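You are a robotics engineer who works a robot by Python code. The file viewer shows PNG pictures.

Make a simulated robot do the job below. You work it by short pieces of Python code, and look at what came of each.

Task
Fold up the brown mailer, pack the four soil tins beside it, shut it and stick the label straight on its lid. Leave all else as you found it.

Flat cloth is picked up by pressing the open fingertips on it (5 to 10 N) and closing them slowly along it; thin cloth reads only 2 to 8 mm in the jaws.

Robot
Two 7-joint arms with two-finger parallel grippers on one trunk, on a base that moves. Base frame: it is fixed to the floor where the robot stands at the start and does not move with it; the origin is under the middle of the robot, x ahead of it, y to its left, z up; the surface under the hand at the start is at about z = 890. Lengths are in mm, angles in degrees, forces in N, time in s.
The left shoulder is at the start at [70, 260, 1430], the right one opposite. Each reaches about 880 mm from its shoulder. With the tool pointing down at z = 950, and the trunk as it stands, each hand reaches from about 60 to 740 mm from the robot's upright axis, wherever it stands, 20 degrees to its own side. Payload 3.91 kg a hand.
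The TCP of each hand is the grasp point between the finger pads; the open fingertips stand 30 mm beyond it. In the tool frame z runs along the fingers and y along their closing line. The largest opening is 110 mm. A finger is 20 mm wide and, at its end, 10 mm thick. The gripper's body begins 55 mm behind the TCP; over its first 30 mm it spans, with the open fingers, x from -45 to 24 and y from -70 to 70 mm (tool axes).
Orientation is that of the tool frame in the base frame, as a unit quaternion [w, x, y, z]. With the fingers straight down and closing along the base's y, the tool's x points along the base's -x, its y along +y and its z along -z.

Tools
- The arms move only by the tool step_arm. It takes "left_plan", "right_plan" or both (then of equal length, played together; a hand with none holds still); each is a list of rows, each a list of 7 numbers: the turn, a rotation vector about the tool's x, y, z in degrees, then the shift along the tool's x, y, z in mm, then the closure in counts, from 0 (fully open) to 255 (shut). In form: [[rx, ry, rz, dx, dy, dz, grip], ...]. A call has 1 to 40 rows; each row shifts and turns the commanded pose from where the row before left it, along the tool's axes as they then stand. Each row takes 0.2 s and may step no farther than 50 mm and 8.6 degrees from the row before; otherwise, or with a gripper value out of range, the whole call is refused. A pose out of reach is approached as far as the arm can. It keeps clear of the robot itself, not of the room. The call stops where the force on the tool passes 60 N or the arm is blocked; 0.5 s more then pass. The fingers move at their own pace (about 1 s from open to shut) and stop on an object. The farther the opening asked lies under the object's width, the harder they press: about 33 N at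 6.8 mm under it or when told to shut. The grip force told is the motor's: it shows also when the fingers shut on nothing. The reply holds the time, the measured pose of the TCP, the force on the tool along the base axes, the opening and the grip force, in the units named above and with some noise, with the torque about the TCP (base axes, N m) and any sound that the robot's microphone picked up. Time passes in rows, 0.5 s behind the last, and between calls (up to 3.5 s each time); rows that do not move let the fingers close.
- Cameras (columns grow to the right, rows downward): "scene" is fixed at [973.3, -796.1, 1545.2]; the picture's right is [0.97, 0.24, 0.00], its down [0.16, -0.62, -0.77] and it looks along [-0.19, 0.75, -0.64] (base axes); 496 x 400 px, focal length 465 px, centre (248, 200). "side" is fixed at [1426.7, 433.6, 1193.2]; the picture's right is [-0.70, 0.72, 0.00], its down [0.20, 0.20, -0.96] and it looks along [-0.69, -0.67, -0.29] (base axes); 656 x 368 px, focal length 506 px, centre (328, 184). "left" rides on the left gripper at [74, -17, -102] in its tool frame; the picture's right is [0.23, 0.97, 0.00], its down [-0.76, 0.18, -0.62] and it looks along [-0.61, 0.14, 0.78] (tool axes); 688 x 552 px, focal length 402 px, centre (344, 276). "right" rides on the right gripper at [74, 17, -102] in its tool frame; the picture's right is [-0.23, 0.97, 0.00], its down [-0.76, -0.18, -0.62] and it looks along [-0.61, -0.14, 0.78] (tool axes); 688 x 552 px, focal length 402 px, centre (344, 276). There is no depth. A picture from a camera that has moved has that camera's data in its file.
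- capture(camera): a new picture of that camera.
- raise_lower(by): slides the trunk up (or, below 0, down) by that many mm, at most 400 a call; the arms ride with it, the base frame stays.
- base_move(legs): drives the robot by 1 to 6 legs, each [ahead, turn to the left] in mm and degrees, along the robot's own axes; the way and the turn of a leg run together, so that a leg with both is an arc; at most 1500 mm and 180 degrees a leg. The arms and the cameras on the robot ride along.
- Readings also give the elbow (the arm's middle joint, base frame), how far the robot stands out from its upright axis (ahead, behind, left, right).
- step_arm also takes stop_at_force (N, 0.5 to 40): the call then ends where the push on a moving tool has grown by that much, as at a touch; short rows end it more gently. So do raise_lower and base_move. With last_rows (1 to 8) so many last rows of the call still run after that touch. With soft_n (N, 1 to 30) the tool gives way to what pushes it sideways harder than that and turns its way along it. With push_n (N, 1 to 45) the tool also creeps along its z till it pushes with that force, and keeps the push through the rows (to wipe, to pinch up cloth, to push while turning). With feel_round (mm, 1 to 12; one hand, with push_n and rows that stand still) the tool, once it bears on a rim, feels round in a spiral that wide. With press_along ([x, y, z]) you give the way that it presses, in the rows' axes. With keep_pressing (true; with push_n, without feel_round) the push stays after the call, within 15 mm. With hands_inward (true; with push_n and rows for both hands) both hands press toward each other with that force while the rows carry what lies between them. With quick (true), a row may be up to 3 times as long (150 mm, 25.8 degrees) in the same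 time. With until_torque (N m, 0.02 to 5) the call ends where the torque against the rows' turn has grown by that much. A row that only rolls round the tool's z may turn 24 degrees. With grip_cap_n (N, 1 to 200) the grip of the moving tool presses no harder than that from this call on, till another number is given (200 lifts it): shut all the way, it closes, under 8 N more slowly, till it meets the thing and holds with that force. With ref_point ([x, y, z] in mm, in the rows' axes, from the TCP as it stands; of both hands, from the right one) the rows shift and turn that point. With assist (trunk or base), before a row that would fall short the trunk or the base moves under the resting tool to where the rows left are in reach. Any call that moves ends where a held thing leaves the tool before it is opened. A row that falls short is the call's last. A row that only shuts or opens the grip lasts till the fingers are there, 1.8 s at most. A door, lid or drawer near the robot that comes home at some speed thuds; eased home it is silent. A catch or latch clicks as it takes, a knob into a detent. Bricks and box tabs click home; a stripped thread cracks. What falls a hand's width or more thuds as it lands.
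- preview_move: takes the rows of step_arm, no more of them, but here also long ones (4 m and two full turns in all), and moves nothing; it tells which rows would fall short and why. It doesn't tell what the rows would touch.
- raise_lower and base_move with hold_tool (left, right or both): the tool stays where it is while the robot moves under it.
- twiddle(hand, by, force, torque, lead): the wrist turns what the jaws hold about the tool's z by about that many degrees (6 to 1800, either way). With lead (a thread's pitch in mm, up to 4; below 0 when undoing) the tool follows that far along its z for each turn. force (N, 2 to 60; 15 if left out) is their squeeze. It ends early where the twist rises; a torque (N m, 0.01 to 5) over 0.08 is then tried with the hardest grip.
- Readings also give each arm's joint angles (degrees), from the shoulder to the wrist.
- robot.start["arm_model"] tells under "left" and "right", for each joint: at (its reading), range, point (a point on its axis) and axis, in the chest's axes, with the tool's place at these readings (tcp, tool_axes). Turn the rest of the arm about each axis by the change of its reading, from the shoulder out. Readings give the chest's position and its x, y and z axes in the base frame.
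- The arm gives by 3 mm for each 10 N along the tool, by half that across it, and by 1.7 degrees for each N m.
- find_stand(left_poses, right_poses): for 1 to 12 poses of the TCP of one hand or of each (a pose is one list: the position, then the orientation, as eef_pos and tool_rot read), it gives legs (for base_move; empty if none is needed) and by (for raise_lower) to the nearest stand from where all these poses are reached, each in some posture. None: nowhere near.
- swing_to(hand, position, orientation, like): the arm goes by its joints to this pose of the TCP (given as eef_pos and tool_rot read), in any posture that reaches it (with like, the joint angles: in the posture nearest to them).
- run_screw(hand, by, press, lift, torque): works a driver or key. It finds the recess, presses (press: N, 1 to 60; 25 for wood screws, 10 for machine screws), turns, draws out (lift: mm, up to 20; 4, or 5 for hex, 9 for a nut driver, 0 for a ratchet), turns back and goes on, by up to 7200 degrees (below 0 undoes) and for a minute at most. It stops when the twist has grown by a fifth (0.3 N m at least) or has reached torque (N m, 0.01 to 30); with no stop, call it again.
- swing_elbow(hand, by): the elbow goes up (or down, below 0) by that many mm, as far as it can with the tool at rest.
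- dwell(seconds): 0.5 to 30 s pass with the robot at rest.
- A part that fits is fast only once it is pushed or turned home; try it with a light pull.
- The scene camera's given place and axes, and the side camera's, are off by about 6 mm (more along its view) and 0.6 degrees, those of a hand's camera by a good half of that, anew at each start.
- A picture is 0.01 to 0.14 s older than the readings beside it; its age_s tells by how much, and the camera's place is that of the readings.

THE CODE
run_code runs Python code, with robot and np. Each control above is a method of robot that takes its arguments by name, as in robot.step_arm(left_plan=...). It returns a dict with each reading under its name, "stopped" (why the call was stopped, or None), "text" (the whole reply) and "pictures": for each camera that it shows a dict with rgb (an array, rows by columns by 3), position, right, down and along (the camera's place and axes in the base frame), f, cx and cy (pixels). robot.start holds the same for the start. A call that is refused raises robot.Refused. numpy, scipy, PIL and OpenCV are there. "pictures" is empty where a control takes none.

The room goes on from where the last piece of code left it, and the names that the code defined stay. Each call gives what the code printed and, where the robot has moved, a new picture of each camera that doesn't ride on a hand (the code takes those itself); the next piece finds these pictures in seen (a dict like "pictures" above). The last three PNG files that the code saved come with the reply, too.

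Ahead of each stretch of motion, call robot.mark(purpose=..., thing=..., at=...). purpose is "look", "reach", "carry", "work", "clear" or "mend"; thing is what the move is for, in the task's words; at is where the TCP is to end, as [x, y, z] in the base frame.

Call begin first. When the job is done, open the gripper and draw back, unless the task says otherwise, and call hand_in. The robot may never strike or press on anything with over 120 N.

Request:
begin()

```text
The code runs in /workdir/runs/start0.
t: 0.0
left_eef_pos: [605.7, 189.5, 1000.9]
left_tool_rot: [0.0, -0.001, 1.0, 0.001]
left_ft_force: [-0.6, 0.0, -0.3]
left_wrist_torque: [0.02, -0.01, 0.0]
left_gripper_width: 110.0
left_gripper_force: 0.1
left_joint angles: [33.0, -5.1, -2.5, 73.6, -9.6, -107.1, 14.0]
left_elbow: [302.4, 225.6, 1132.3]
right_eef_pos: [532.0, -351.4, 1034.7]
right_tool_rot: [0.0, 0.0, 1.0, 0.0]
right_ft_force: [0.6, -0.8, -0.1]
right_wrist_torque: [-0.01, 0.01, 0.0]
right_gripper_width: 110.1
right_gripper_force: 0.1
right_joint angles: [72.2, 43.0, -85.1, 85.5, -81.5, -12.3, 131.0]
right_elbow: [349.9, -497.1, 1343.8]
trunk travel left (down, up): [-940.0, 0.0]
robot x, y, heading: [1.1, 3.5, -0.1]
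stands out: [650.0, 284.0, 323.0, 569.0]
chest position: [0.6, -0.6, 1429.7]
chest axes: [[1.0, 0.0, -0.0002], [0.0, 1.0, 0.0001], [0.0002, -0.0001, 1.0]]
at 0 s; pictures: scene, side
```

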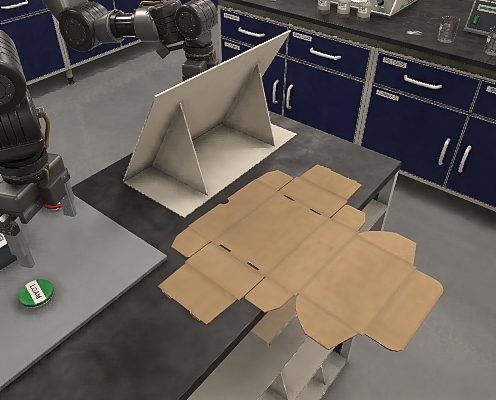

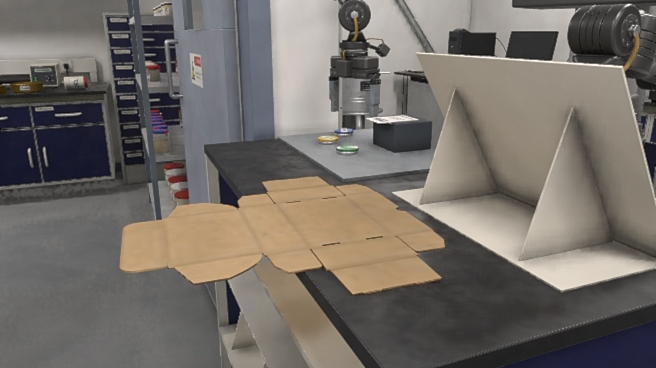

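```python
from PIL import Image
import json
print(robot.start.keys())
print(robot.start['arm_model'])
print(robot.start['text'] if 'text' in robot.start else '')
P={}
for c in ['scene','side','left','right']:
    r=robot.capture(camera=c)
    P[c]=r['pictures'][c]
    print(c,{k:v for k,v in P[c].items() if k!='rgb'})
def save(p,name,s=2,crop=None):
    im=Image.fromarray(p['rgb'] if isinstance(p,dict) else p)
    if crop: im=im.crop(crop)
    im=im.resize((int(im.width*s),int(im.height*s)),Image.LANCZOS); im.save(name)
save(P['left'],'l.png',1.5); save(P['right'],'r.png',1.5); save(P['scene'],'s.png',3)
```

```text
dict_keys(['stopped', 'text', 't', 'left_eef_pos', 'left_tool_rot', 'left_ft_force', 'left_wrist_torque', 'left_gripper_width', 'left_gripper_force', 'left_joint angles', 'left_elbow', 'right_eef_pos', 'right_tool_rot', 'right_ft_force', 'right_wrist_torque', 'right_gripper_width', 'right_gripper_force', 'right_joint angles', 'right_elbow', 'trunk travel left (down, up)', 'robot x, y, heading', 'stands out', 'chest position', 'chest axes', 'pictures', 'arm_model'])
{'left': {'at': [33.03, -5.07, -2.55, 73.63, -9.57, -107.1, 14.03], 'range': [[-66.0, 170.0], [-23.0, 147.0], [-147.0, 147.0], [2.0, 144.0], [-84.0, 84.0], [-115.0, 115.0], [-172.0, 172.0]], 'point': [[69.7, 188.0, 0.1], [69.7, 260.3, 0.1], [131.4, 250.3, -94.7], [301.1, 225.5, -298.9], [531.5, 207.6, -261.1], [603.4, 189.7, -238.3], [603.4, 189.6, -293.3]], 'axis': [[0.0, -1.0, 0.0001], [0.8383, 0.0001, 0.5453], [-0.5431, 0.0884, 0.835], [-0.0854, -0.9951, 0.0499], [-0.2857, 0.0724, 0.9556], [-0.2428, -0.9701, 0.0009], [-0.0004, 0.001, 1.0]], 'slides': [False, False, False, False, False, False, False], 'tcp': [603.5, 189.5, -428.3], 'tool_axes': [[-1.0, 0.0004, -0.0004], [0.0004, 1.0, -0.001], [0.0004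, -0.001, -1.0]]}, 'right': {'at': [72.2, 43.02, -85.12, 85.48, -81.52, -12.28, 130.99], 'range': [[-66.0, 170.0], [-23.0, 147.0], [-147.0, 147.0], [2.0, 144.0], [-84.0, 84.0], [-115.0, 115.0], [-172.0, 172.0]], 'point': [[69.7, -187.6, 0.1], [69.7, -260.0, 0.1], [148.8, -337.4, -25.2], [354.1, -495.5, -88.3], [542.4, -362.3, -128.3], [531.6, -349.9, -204.0], [531.6, -349.9, -259.0]], 'axis': [[0.0, -1.0, 0.0001], [-0.3054, -0.0001, -0.9522], [0.6962, -0.6822, -0.2232], [0.2491, -0.0621, 0.9665], [0.641, -0.7375, -0.2126], [0.7548, 0.656, 0.0001], [0.0001, 0.0, -1.0]], 'slides': [False, False, False, False, False, False, False], 'tcp': [531.6, -349.9, -394.0], 'tool_axes': [[-1.0, 0.0, -0.0001], [0.0, 1.0, 0.0], [0.0001, 0.0, -1.0]]}}
t: 0.0
left_eef_pos: [605.7, 189.5, 1000.9]
left_tool_rot: [0.0, -0.001, 1.0, 0.001]
left_ft_force: [-0.6, 0.0, -0.3]
left_wrist_torque: [0.02, -0.01, 0.0]
left_gripper_width: 110.0
left_gripper_force: 0.1
left_joint angles: [33.0, -5.1, -2.5, 73.6, -9.6, -107.1, 14.0]
left_elbow: [302.4, 225.6, 1132.3]
right_eef_pos: [532.0, -351.4, 1034.7]
right_tool_rot: [0.0, 0.0, 1.0, 0.0]
right_ft_force: [0.6, -0.8, -0.1]
right_wrist_torque: [-0.01, 0.01, 0.0]
right_gripper_width: 110.1
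right_gripper_force: 0.1
right_joint angles: [72.2, 43.0, -85.1, 85.5, -81.5, -12.3, 131.0]
right_elbow: [349.9, -497.1, 1343.8]
trunk travel left (down, up): [-940.0, 0.0]
robot x, y, heading: [1.1, 3.5, -0.1]
stands out: [650.0, 284.0, 323.0, 569.0]
chest position: [0.6, -0.6, 1429.7]
chest axes: [[1.0, 0.0, -0.0002], [0.0, 1.0, 0.0001], [0.0002, -0.0001, 1.0]]
scene {'position': array([ 973.3, -796.1, 1545.2]), 'right': array([0.9696, 0.2448, 0.    ]), 'down': array([ 0.1558, -0.617 , -0.7714]), 'along': array([-0.1889,  0.7479, -0.6364]), 'f': 465.2, 'cx': 248.0, 'cy': 200.0, 'age_s': 0.034}
side {'position': array([1426.7,  433.6, 1193.2]), 'right': array([-0.6964,  0.7177,  0.    ]), 'down': array([ 0.205 ,  0.1989, -0.9584]), 'along': array([-0.6878, -0.6674, -0.2856]), 'f': 505.5, 'cx': 328.0, 'cy': 184.0, 'age_s': 0.032}
left {'position': array([ 530.5,  172.4, 1103.9]), 'right': array([-2.266e-01,  9.739e-01, -7.000e-04]), 'down': array([0.7615, 0.1777, 0.6234]), 'along': array([ 0.6073,  0.1407, -0.7819]), 'f': 402.5, 'cx': 344.0, 'cy': 276.0, 'age_s': 0.049}
right {'position': array([ 461.3, -333.7, 1137.6]), 'right': array([0.2272, 0.9738, 0.    ]), 'down': array([ 0.7624, -0.1779,  0.6222]), 'along': array([ 0.6059, -0.1414, -0.7828]), 'f': 402.5, 'cx': 344.0, 'cy': 276.0, 'age_s': 0.046}
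at 0 s; pictures: l.png, r.png, s.png
```

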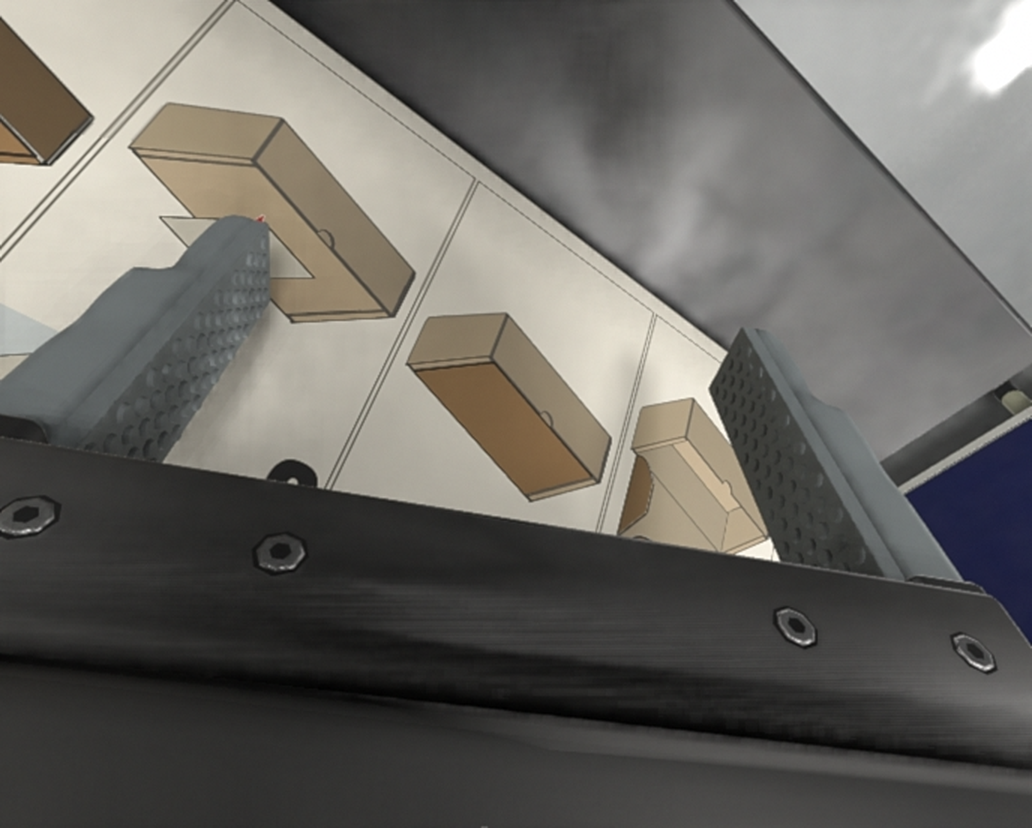

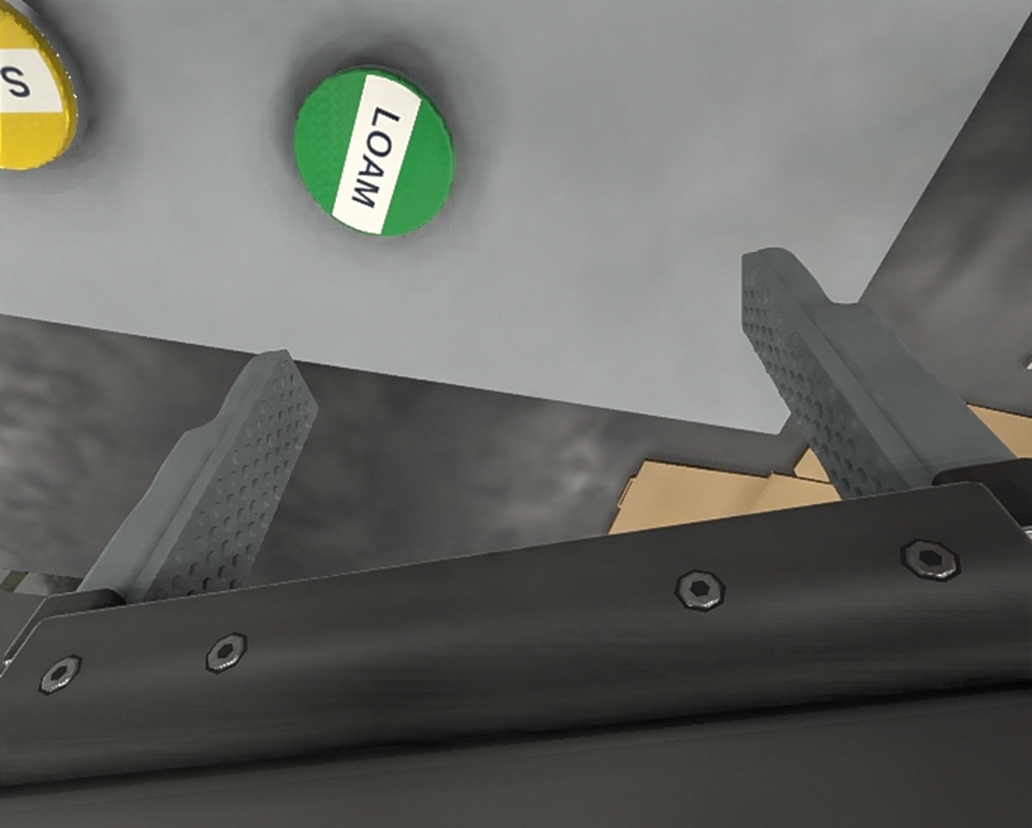

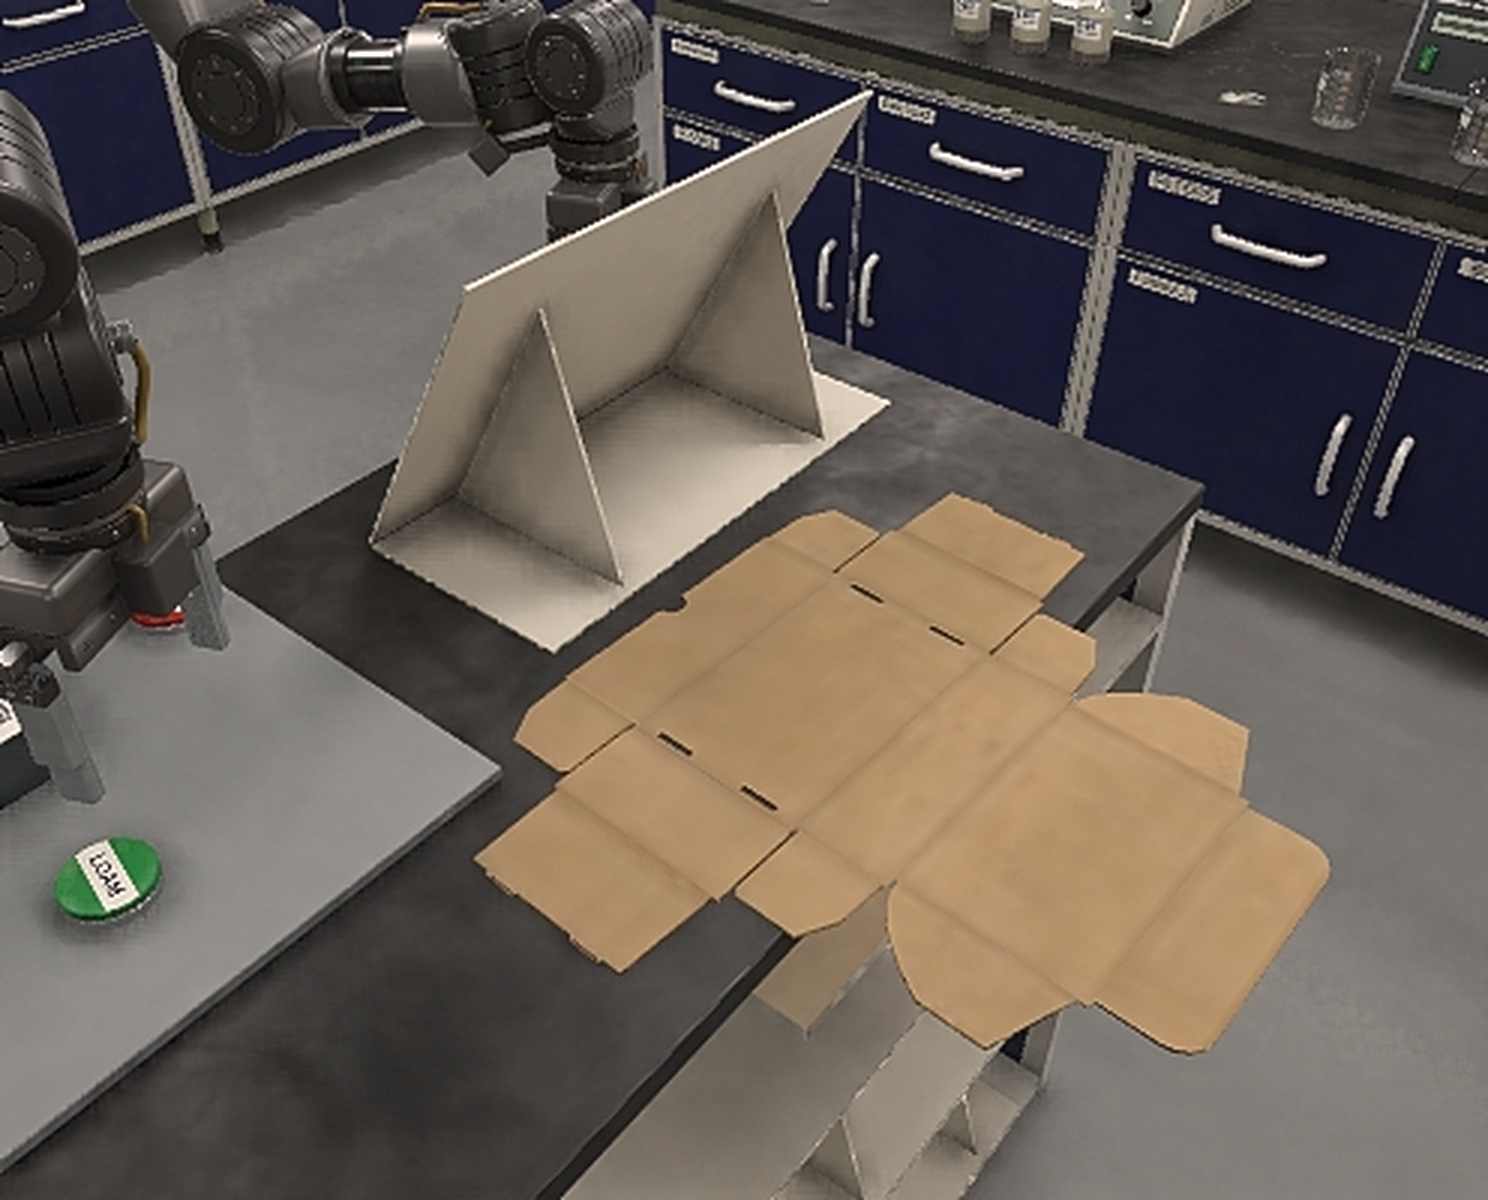

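```python
save(P['side'],'d.png',2.5)
save(P['side'],'d2.png',5,crop=(260,90,460,190))
save(P['side'],'d3.png',4,crop=(110,160,460,310))
```

```text
at 0 s; pictures: d.png, d2.png, d3.png
```

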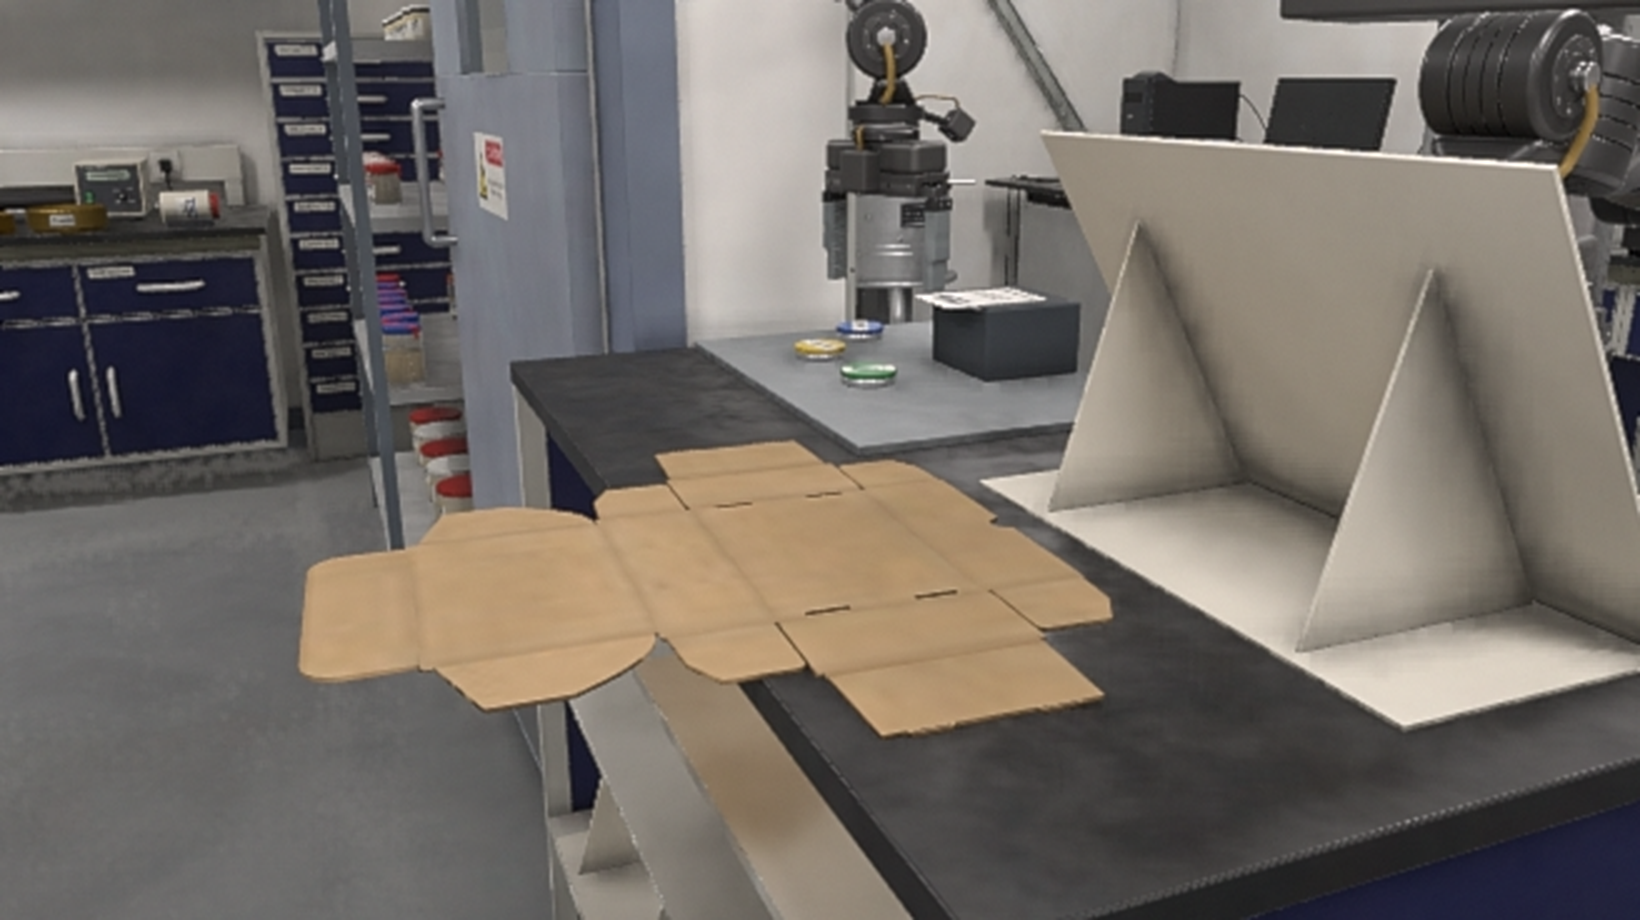

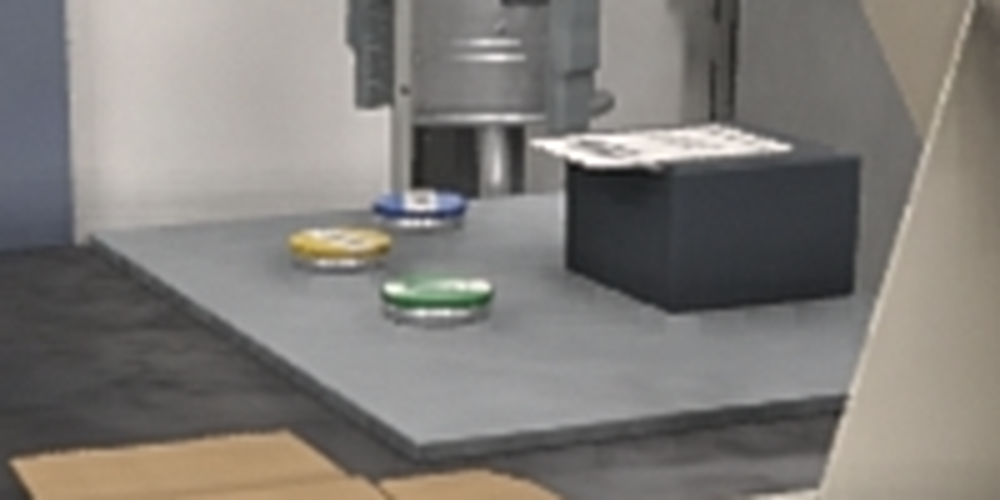

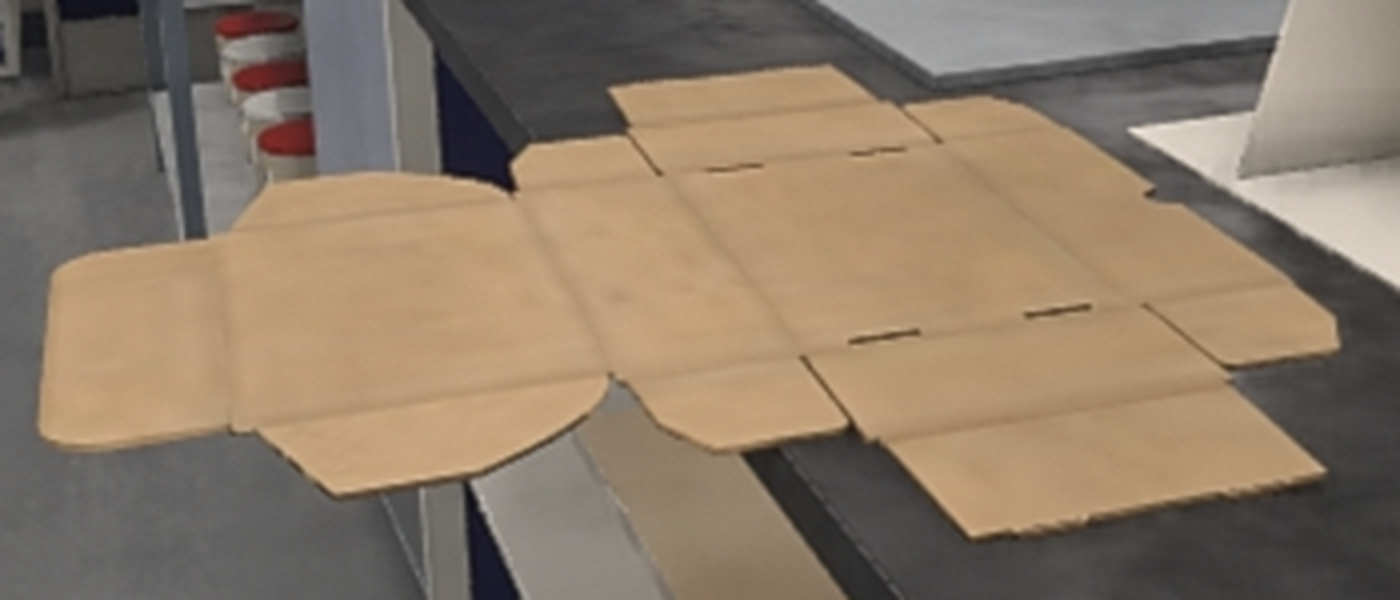

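```python
import cv2
from scipy.spatial.transform import Rotation as Rot
np.set_printoptions(precision=1,suppress=True,linewidth=160)
def ray(p,u,v):
    d=np.array(p['along'])+np.array(p['right'])*(u-p['cx'])/p['f']+np.array(p['down'])*(v-p['cy'])/p['f']
    return np.array(p['position'],float),d/np.linalg.norm(d)
def onz(p,u,v,z):
    o,d=ray(p,u,v); return o+d*(z-o[2])/d[2]
def proj(p,X):
    X=np.asarray(X,float)-p['position']
    w=X@p['along']; return np.stack([p['cx']+p['f']*(X@p['right'])/w,p['cy']+p['f']*(X@p['down'])/w],-1)
def tri(*obs):
    A=np.zeros((3,3));b=np.zeros(3);rs=[]
    for p,u,v in obs:
        o,d=ray(p,u,v);M=np.eye(3)-np.outer(d,d);A+=M;b+=M@o;rs.append((o,M))
    X=np.linalg.solve(A,b); return X,[round(float(np.linalg.norm(M@(X-o))),1) for o,M in rs]
S=lambda u,v:(P['scene'],u/3,v/3)
D=lambda u,v:(P['side'],110+u/4,160+v/4)
pairs={'slot +y -x':(S(867,594),D(1058,311)),'slot +y +x':(S(947,636),D(884,337)),'slot -y -x':(S(675,744),D(878,152)),'slot -y +x':(S(759,798),D(735,167)),
'flap -y -x':(S(475,859),D(832,66)),'flap -y +x':(S(621,971),D(609,89)),'flap +y -x':(S(951,493),D(1326,469)),'flap +y +x':(S(1085,553),D(972,538)),
'lidwing -y':(S(986,1047),D(268,183)),'lidwing +y':(S(1249,732),D(333,496)),
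'standcorner':(S(553,651),D(1127,130)),'standc2':(S(890,402),(P['side'],1406/2.5,727/2.5)),
'standtop1':(S(467,290),(P['side'],1043/2.5,132/2.5)),'standtop2':(S(871,91),(P['side'],1558/2.5,168/2.5)),
'matcorner':(S(499,768),D(935,76)),'green':(S(107,877),(P['side'],260+437/5,90+292/5)),
}
for k,v in pairs.items(): print(k,*tri(*v))
def ortho(p,z,x0,x1,y0,y1,s=2):
    # image: up = +x, left=+y
    xs=np.arange(x1,x0,-1/s); ys=np.arange(y1,y0,-1/s)
    X,Y=np.meshgrid(xs,ys,indexing='ij')
    uv=proj(p,np.stack([X,Y,np.full_like(X,z)],-1)).astype(np.float32)
    im=cv2.remap(p['rgb'],uv[...,0]-0.5,uv[...,1]-0.5,cv2.INTER_CUBIC)
    im=np.ascontiguousarray(im)
    for x in range(int(np.ceil(x0/50))*50,int(x1),50):
        r=int((x1-x)*s); cv2.line(im,(0,r),(12,r),(255,255,0),1); cv2.putText(im,str(x),(14,r+4),0,0.45,(255,255,0),1)
        for y in range(int(np.ceil(y0/50))*50,int(y1),50):
            cv2.drawMarker(im,(int((y1-y)*s),r),(0,255,255),cv2.MARKER_CROSS,6,1)
    for y in range(int(np.ceil(y0/50))*50,int(y1),50):
        c=int((y1-y)*s); cv2.putText(im,str(y),(c-14,14),0,0.45,(255,255,0),1)
    return im
Image.fromarray(ortho(P['scene'],892,400,1300,-600,400,1.4)).save('o1.png')
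Image.fromarray(ortho(P['side'],892,400,1300,-600,400,1.4)).save('o2.png')
```

```text
slot +y -x [868.1  -8.9 898.2] [1.6, 1.6]
slot +y +x [931.  -39.9 897.5] [1.3, 1.3]
slot -y -x [ 776.  -191.4  898.5] [2.4, 2.4]
slot -y +x [ 839.  -222.4  898.3] [1.5, 1.5]
flap -y -x [ 687.5 -311.6  898.6] [2.0, 2.0]
flap -y +x [ 796.4 -365.4  897.8] [2.6, 2.6]
flap +y -x [910.3 133.9 898.4] [1.3, 1.3]
flap +y +x [1019.7   81.6  897.3] [1.5, 1.5]
lidwing -y [ 996.2 -361.3  895.8] [1.6, 1.6]
lidwing +y [1135.8  -82.1  894.1] [0.4, 0.4]
standcorner [ 668.9 -127.   899.6] [2.7, 2.7]
standc2 [840.  257.1 898.9] [1.7, 1.7]
standtop1 [ 632.3 -109.9 1161.3] [2.2, 2.2]
standtop2 [ 804.2  274.1 1160.7] [2.6, 2.6]
matcorner [ 677.1 -245.2  904.9] [2.9, 2.9]
green [ 501.8 -392.5  919.8] [3.8, 3.8]
at 0 s; pictures: o1.png, o2.png
```

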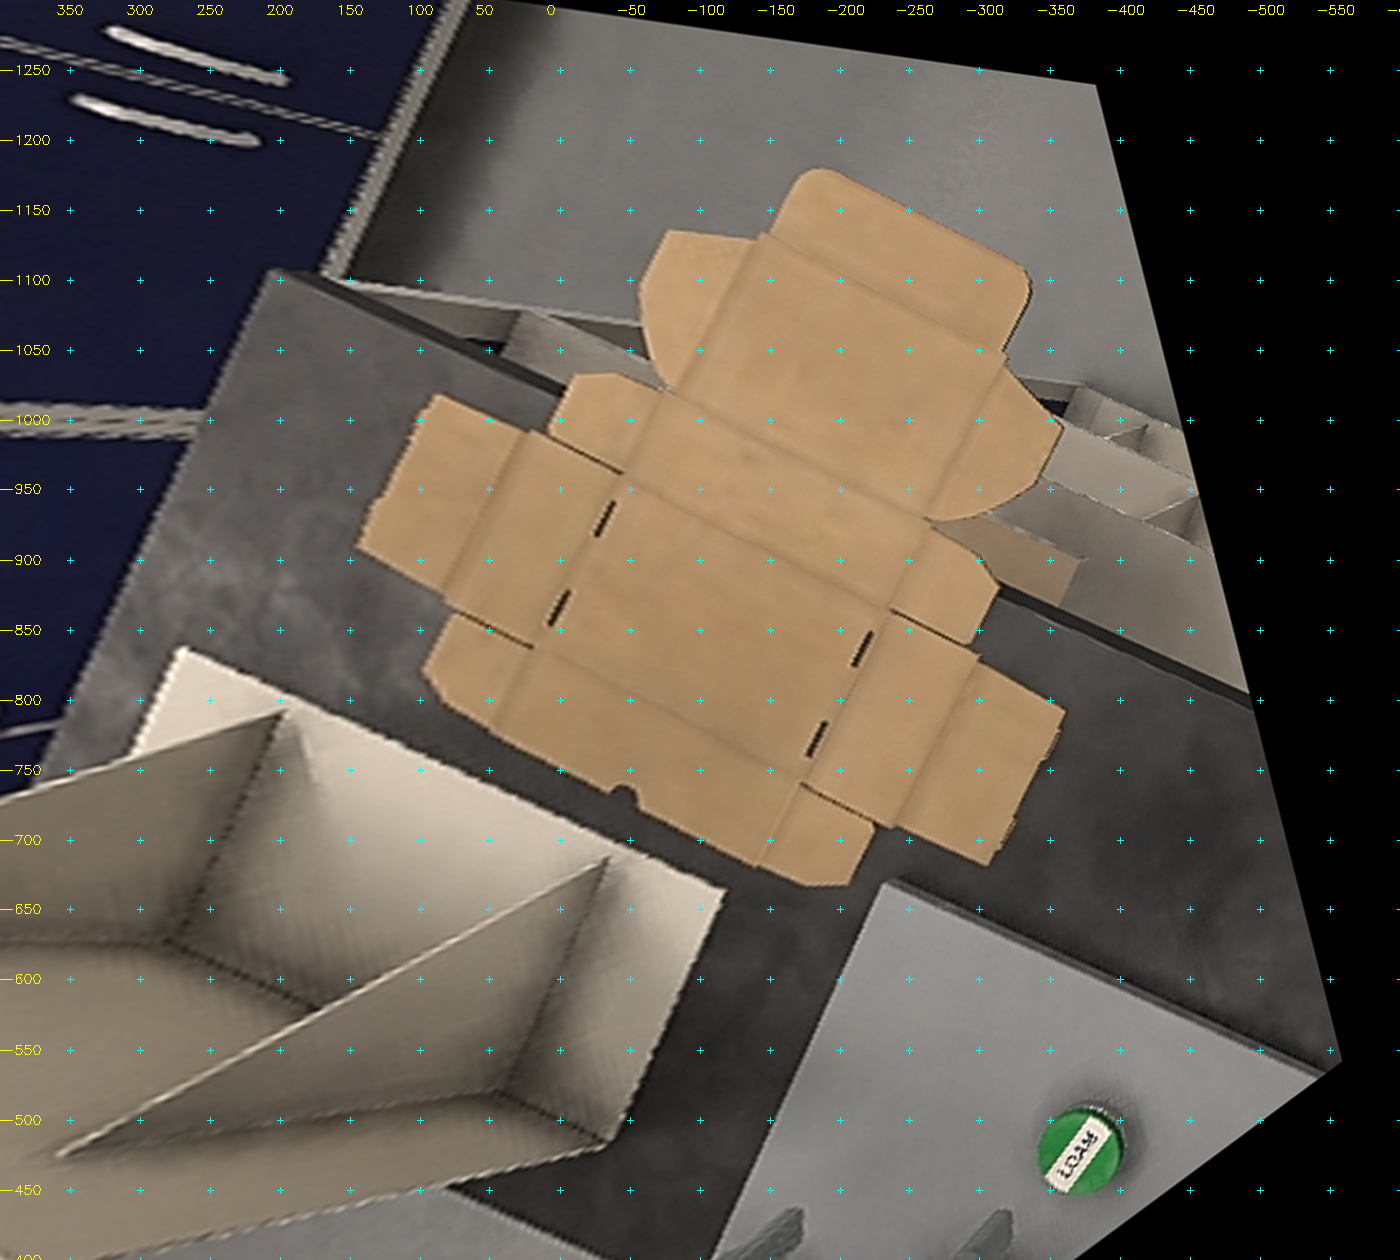

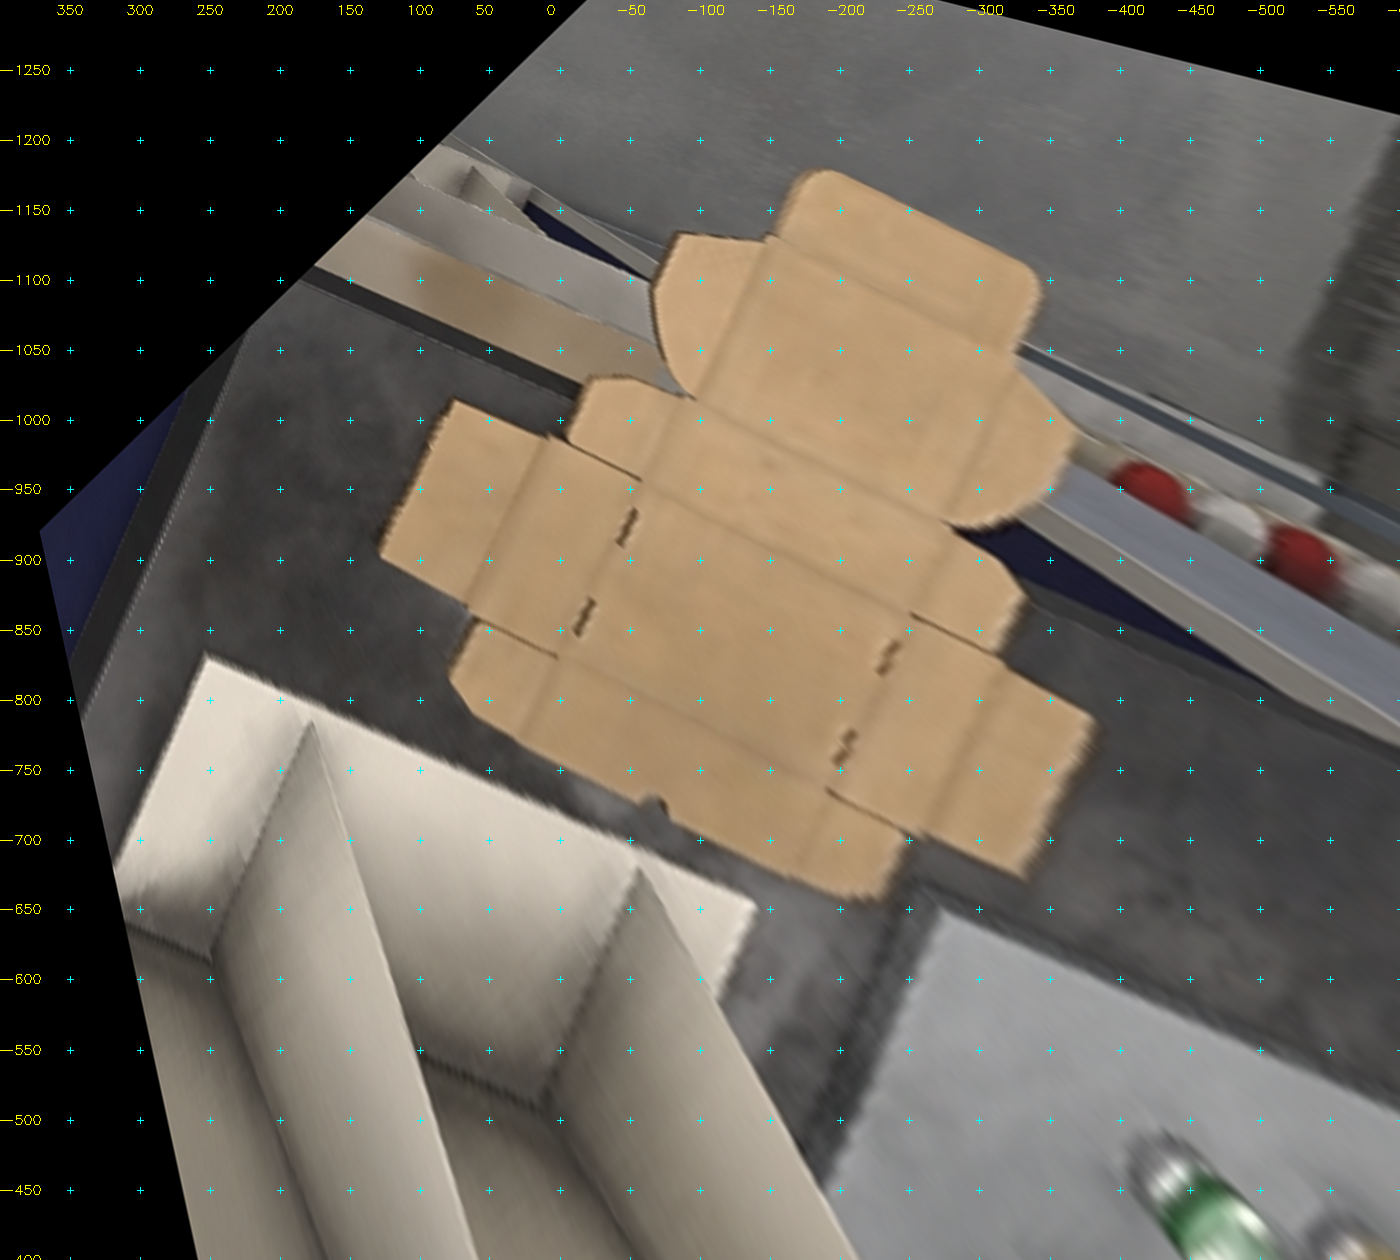

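```python
import time
def ortho2(p,z,O,ang,u0,u1,v0,v1,s,step=50,grid=True):
    eu=np.array([np.cos(np.radians(ang)),np.sin(np.radians(ang)),0]);ev=np.array([-eu[1],eu[0],0])
    us=u1-(np.arange(int((u1-u0)*s))+0.5)/s; vs=v1-(np.arange(int((v1-v0)*s))+0.5)/s
    U,V=np.meshgrid(us,vs,indexing='ij')
    X=np.array([O[0],O[1],z])+U[...,None]*eu+V[...,None]*ev
    uv=proj(p,X).astype(np.float32)
    bad=((X-p['position'])@p['along'])<10
    uv[bad]=-10
    im=np.ascontiguousarray(cv2.remap(p['rgb'],uv[...,0]-0.5,uv[...,1]-0.5,cv2.INTER_CUBIC))
    if grid:
      for x in range(int(np.ceil(u0/step))*step,int(u1),step):
        r=int((u1-x)*s); cv2.putText(im,str(x),(2,r+4),0,0.45,(255,255,0),1)
        for y in range(int(np.ceil(v0/step))*step,int(v1),step):
            cv2.drawMarker(im,(int((v1-y)*s),r),(0,255,255),cv2.MARKER_CROSS,6,1)
      for y in range(int(np.ceil(v0/step))*step,int(v1),step):
        c=int((v1-y)*s); cv2.putText(im,str(y),(c-14,14),0,0.45,(255,255,0),1)
    return im
Image.fromarray(ortho2(P['scene'],0,(0,0),-24,-1800,2200,-800,3000,0.3,200)).save('o1.png')
Image.fromarray(ortho2(P['side'],0,(0,0),-24,-1400,2600,-4500,500,0.25,200)).save('o2.png')
Image.fromarray(ortho2(P['scene'],896,(0,0),-24,300,1250,-400,750,1.2,50)).save('o3.png')
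```

```text
at 0 s; pictures: o1.png, o2.png, o3.png
```

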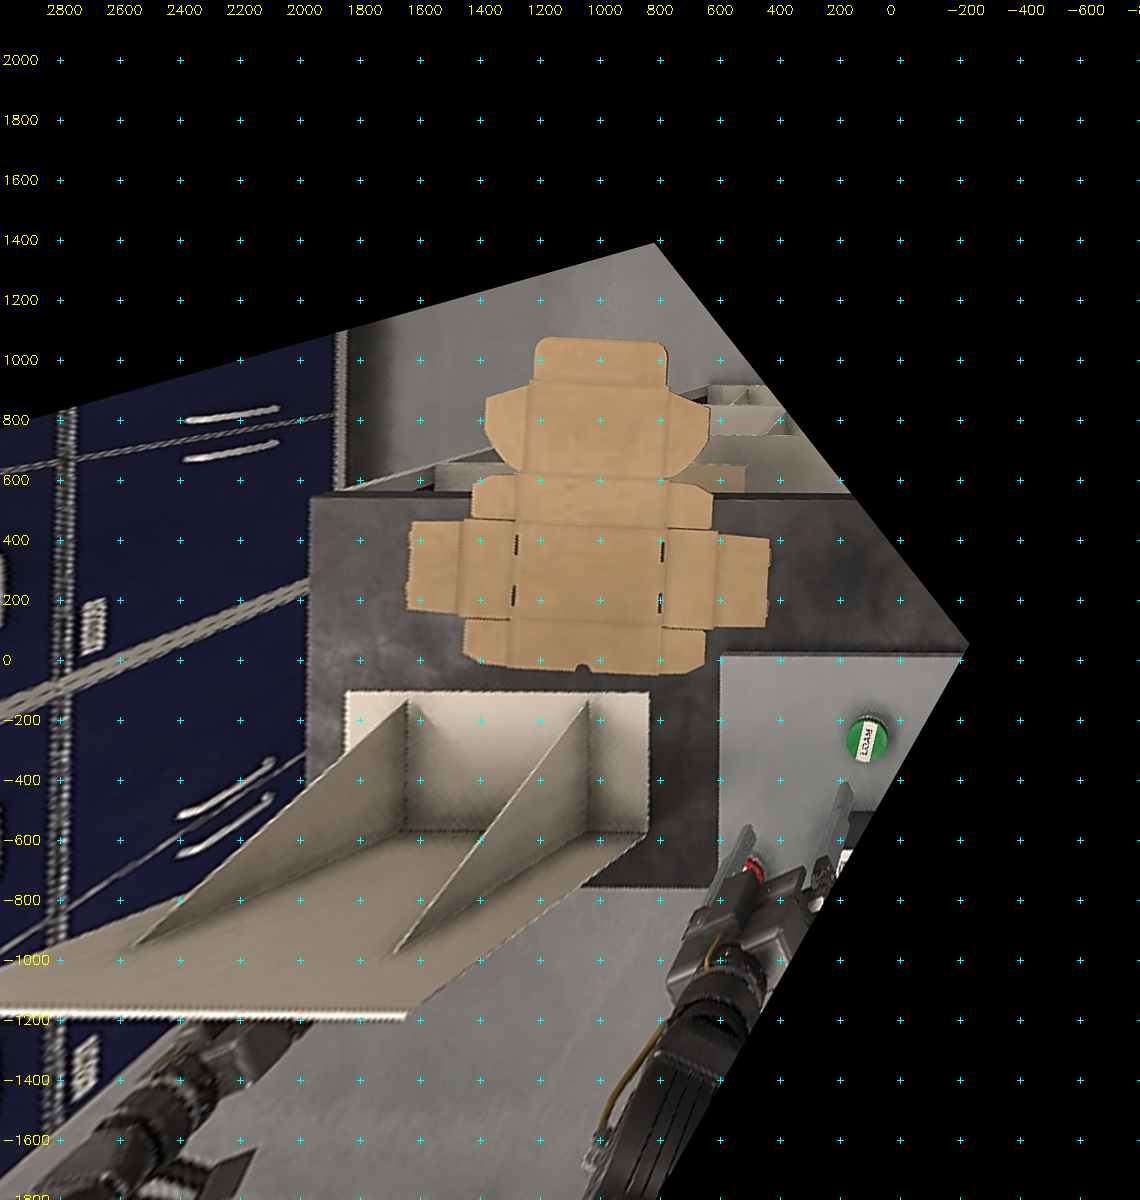

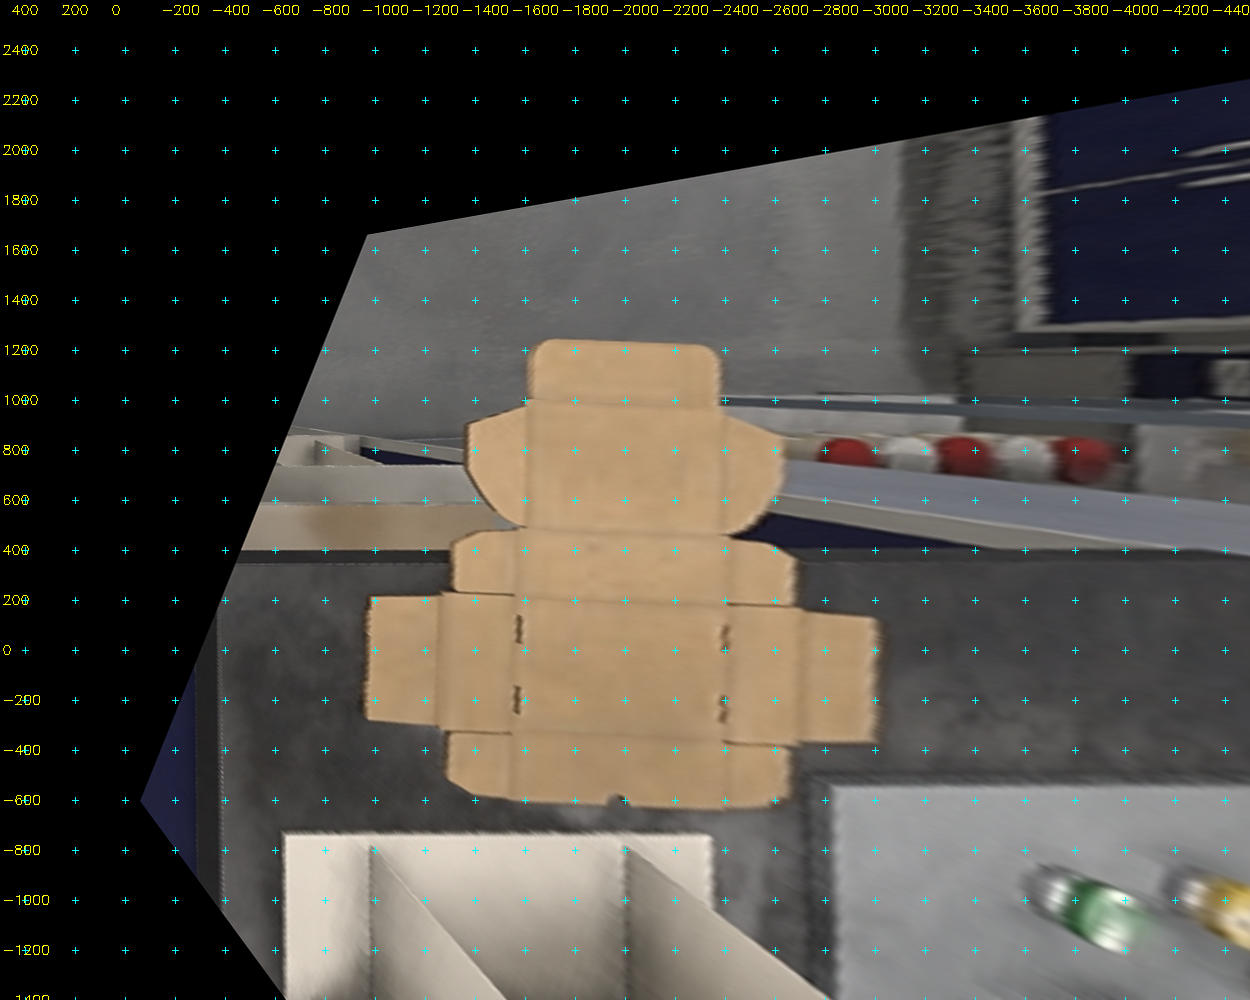

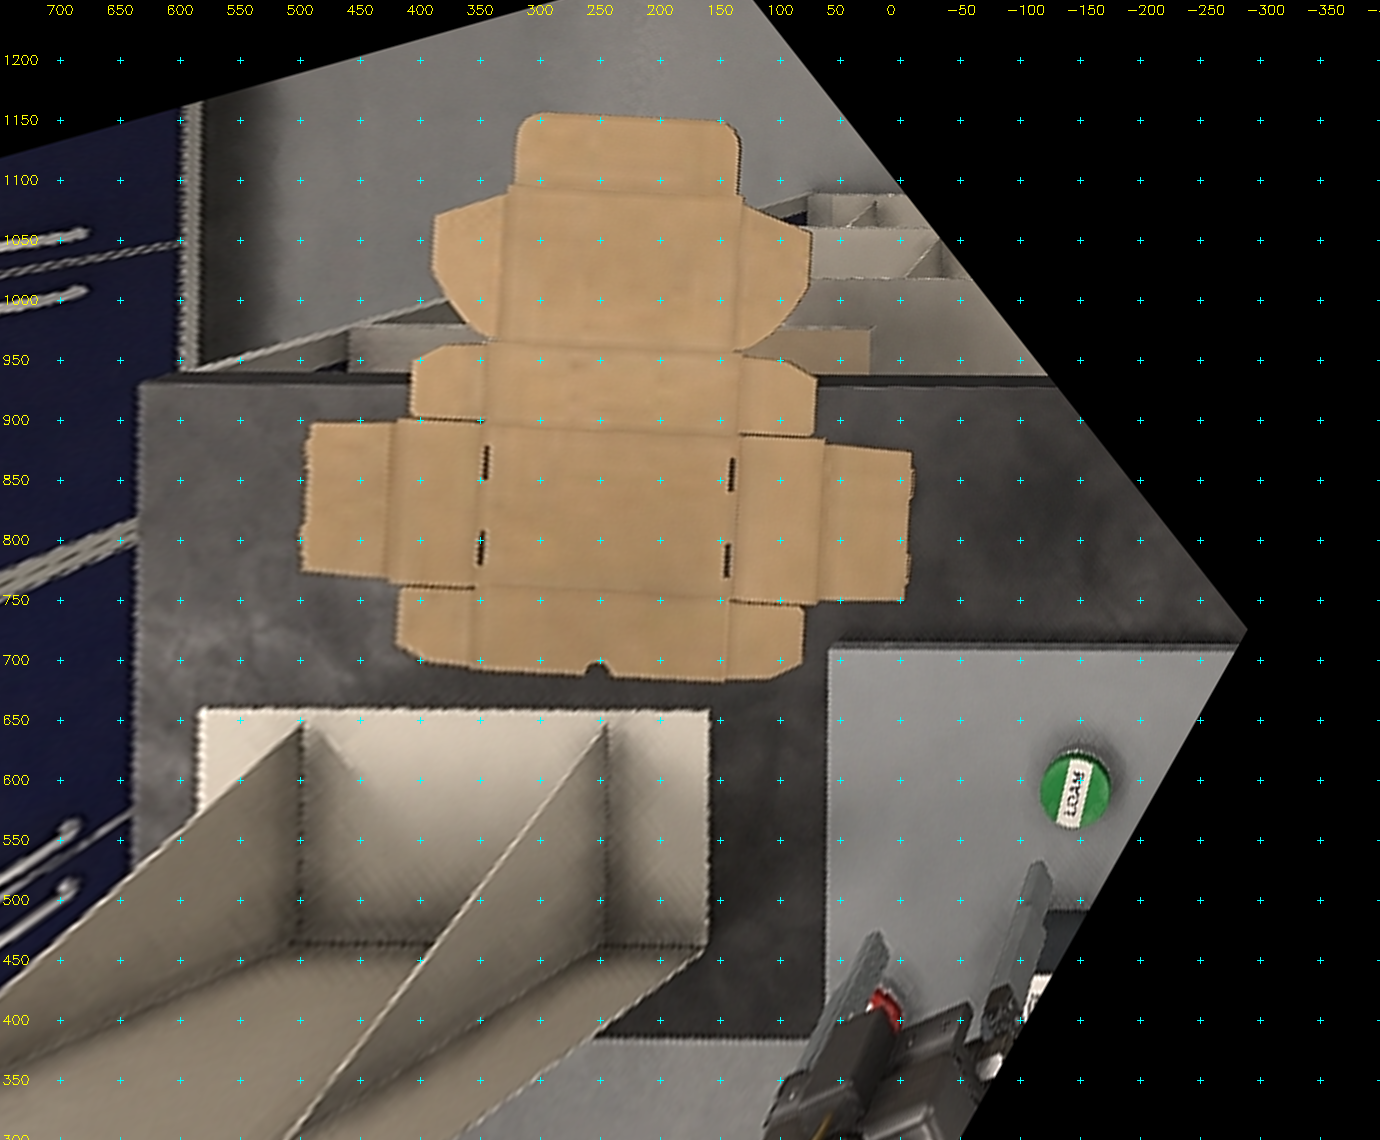

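```python
from scipy.spatial.transform import Slerp
TA=-24.0
EU=np.array([np.cos(np.radians(TA)),np.sin(np.radians(TA)),0]);EV=np.array([-EU[1],EU[0],0]);EZ=np.array([0,0,1.])
RT=np.stack([EU,EV,EZ],1)
def T2B(p): return RT@np.asarray(p,float)
def B2T(p): return RT.T@np.asarray(p,float)
def q2R(q): return Rot.from_quat([q[1],q[2],q[3],q[0]]).as_matrix()
def R2q(R):
    q=Rot.from_matrix(R).as_quat(); return [float(q[3]),float(q[0]),float(q[1]),float(q[2])]
def rot(ax,deg):
    ax=np.asarray(ax,float); return Rot.from_rotvec(ax/np.linalg.norm(ax)*np.radians(deg)).as_matrix()
ST={k:v for k,v in robot.start.items() if k!='pictures'}
def upd(r):
    for k,v in r.items():
        if k!='pictures': ST[k]=v
    return r
def pose(h): return np.array(ST[h+'_eef_pos'],float),q2R(ST[h+'_tool_rot'])
RD=np.array([[-1,0,0],[0,1,0],[0,0,-1.]])
def rows_from(p0,R0,poses,grips):
    rows=[];p,R=p0,R0
    for (p1,R1),g in zip(poses,grips):
        rv=np.degrees(Rot.from_matrix(R.T@R1).as_rotvec()); d=R.T@(p1-p)
        rows.append([*map(float,rv),*map(float,d),float(g)]); p,R=p1,R1
    return rows
def lin(p0,R0,p1,R1,n,ease=True):
    s=Slerp([0,1],Rot.from_matrix([R0,R1])); out=[]
    for i in range(1,n+1):
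        t=i/n
        if ease: t=0.5*t+0.5*(3*t*t-2*t**3)
        out.append((p0+(p1-p0)*t,s(t).as_matrix()))
    return out
pl,Rl=pose('left');pr,Rr=pose('right')
print(B2T(pl),B2T(pr))
Rt=rot([0,1,0],-30)@RD
print(Rt)
L=rows_from(pl,Rl,lin(pl,Rl,np.array([430,200,1120.]),Rt,10),[0]*10)
Rr_=rows_from(pr,Rr,lin(pr,Rr,np.array([430,-220,1120.]),Rt,10),[0]*10)
r=robot.preview_move(left_plan=L,right_plan=Rr_); print(r['text']); print(r.keys())
print([m for m in dir(robot) if not m.startswith('_')])
```

```text
[ 476.3  419.5 1000.9] [ 628.9 -104.6 1034.7]
[[-0.9  0.   0.5]
 [ 0.   1.   0. ]
 [-0.5  0.  -0.9]]
left hand would fall short: row 3, 4, 5, 6, 7, 8, 9, 10 (row 3: the arm would meet the robot's body; short by 12.0 mm and 2.0 degrees; another posture of the arm reaches the last pose; with assist the robot looks for a place from which the rows are in reach)
right hand would fall short: row 7, 8, 9, 10 (row 7: joint 5, 7 at its end (1 is at the shoulder); short by 11.0 mm and 2.0 degrees; another posture of the arm reaches the last pose; with assist the robot looks for a place from which the rows are in reach)
dict_keys(['stopped', 'text', 'left hand would fall short', 'right hand would fall short', 'pictures'])
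['Refused', 'start']
at 0 s; pictures: scene, side
```

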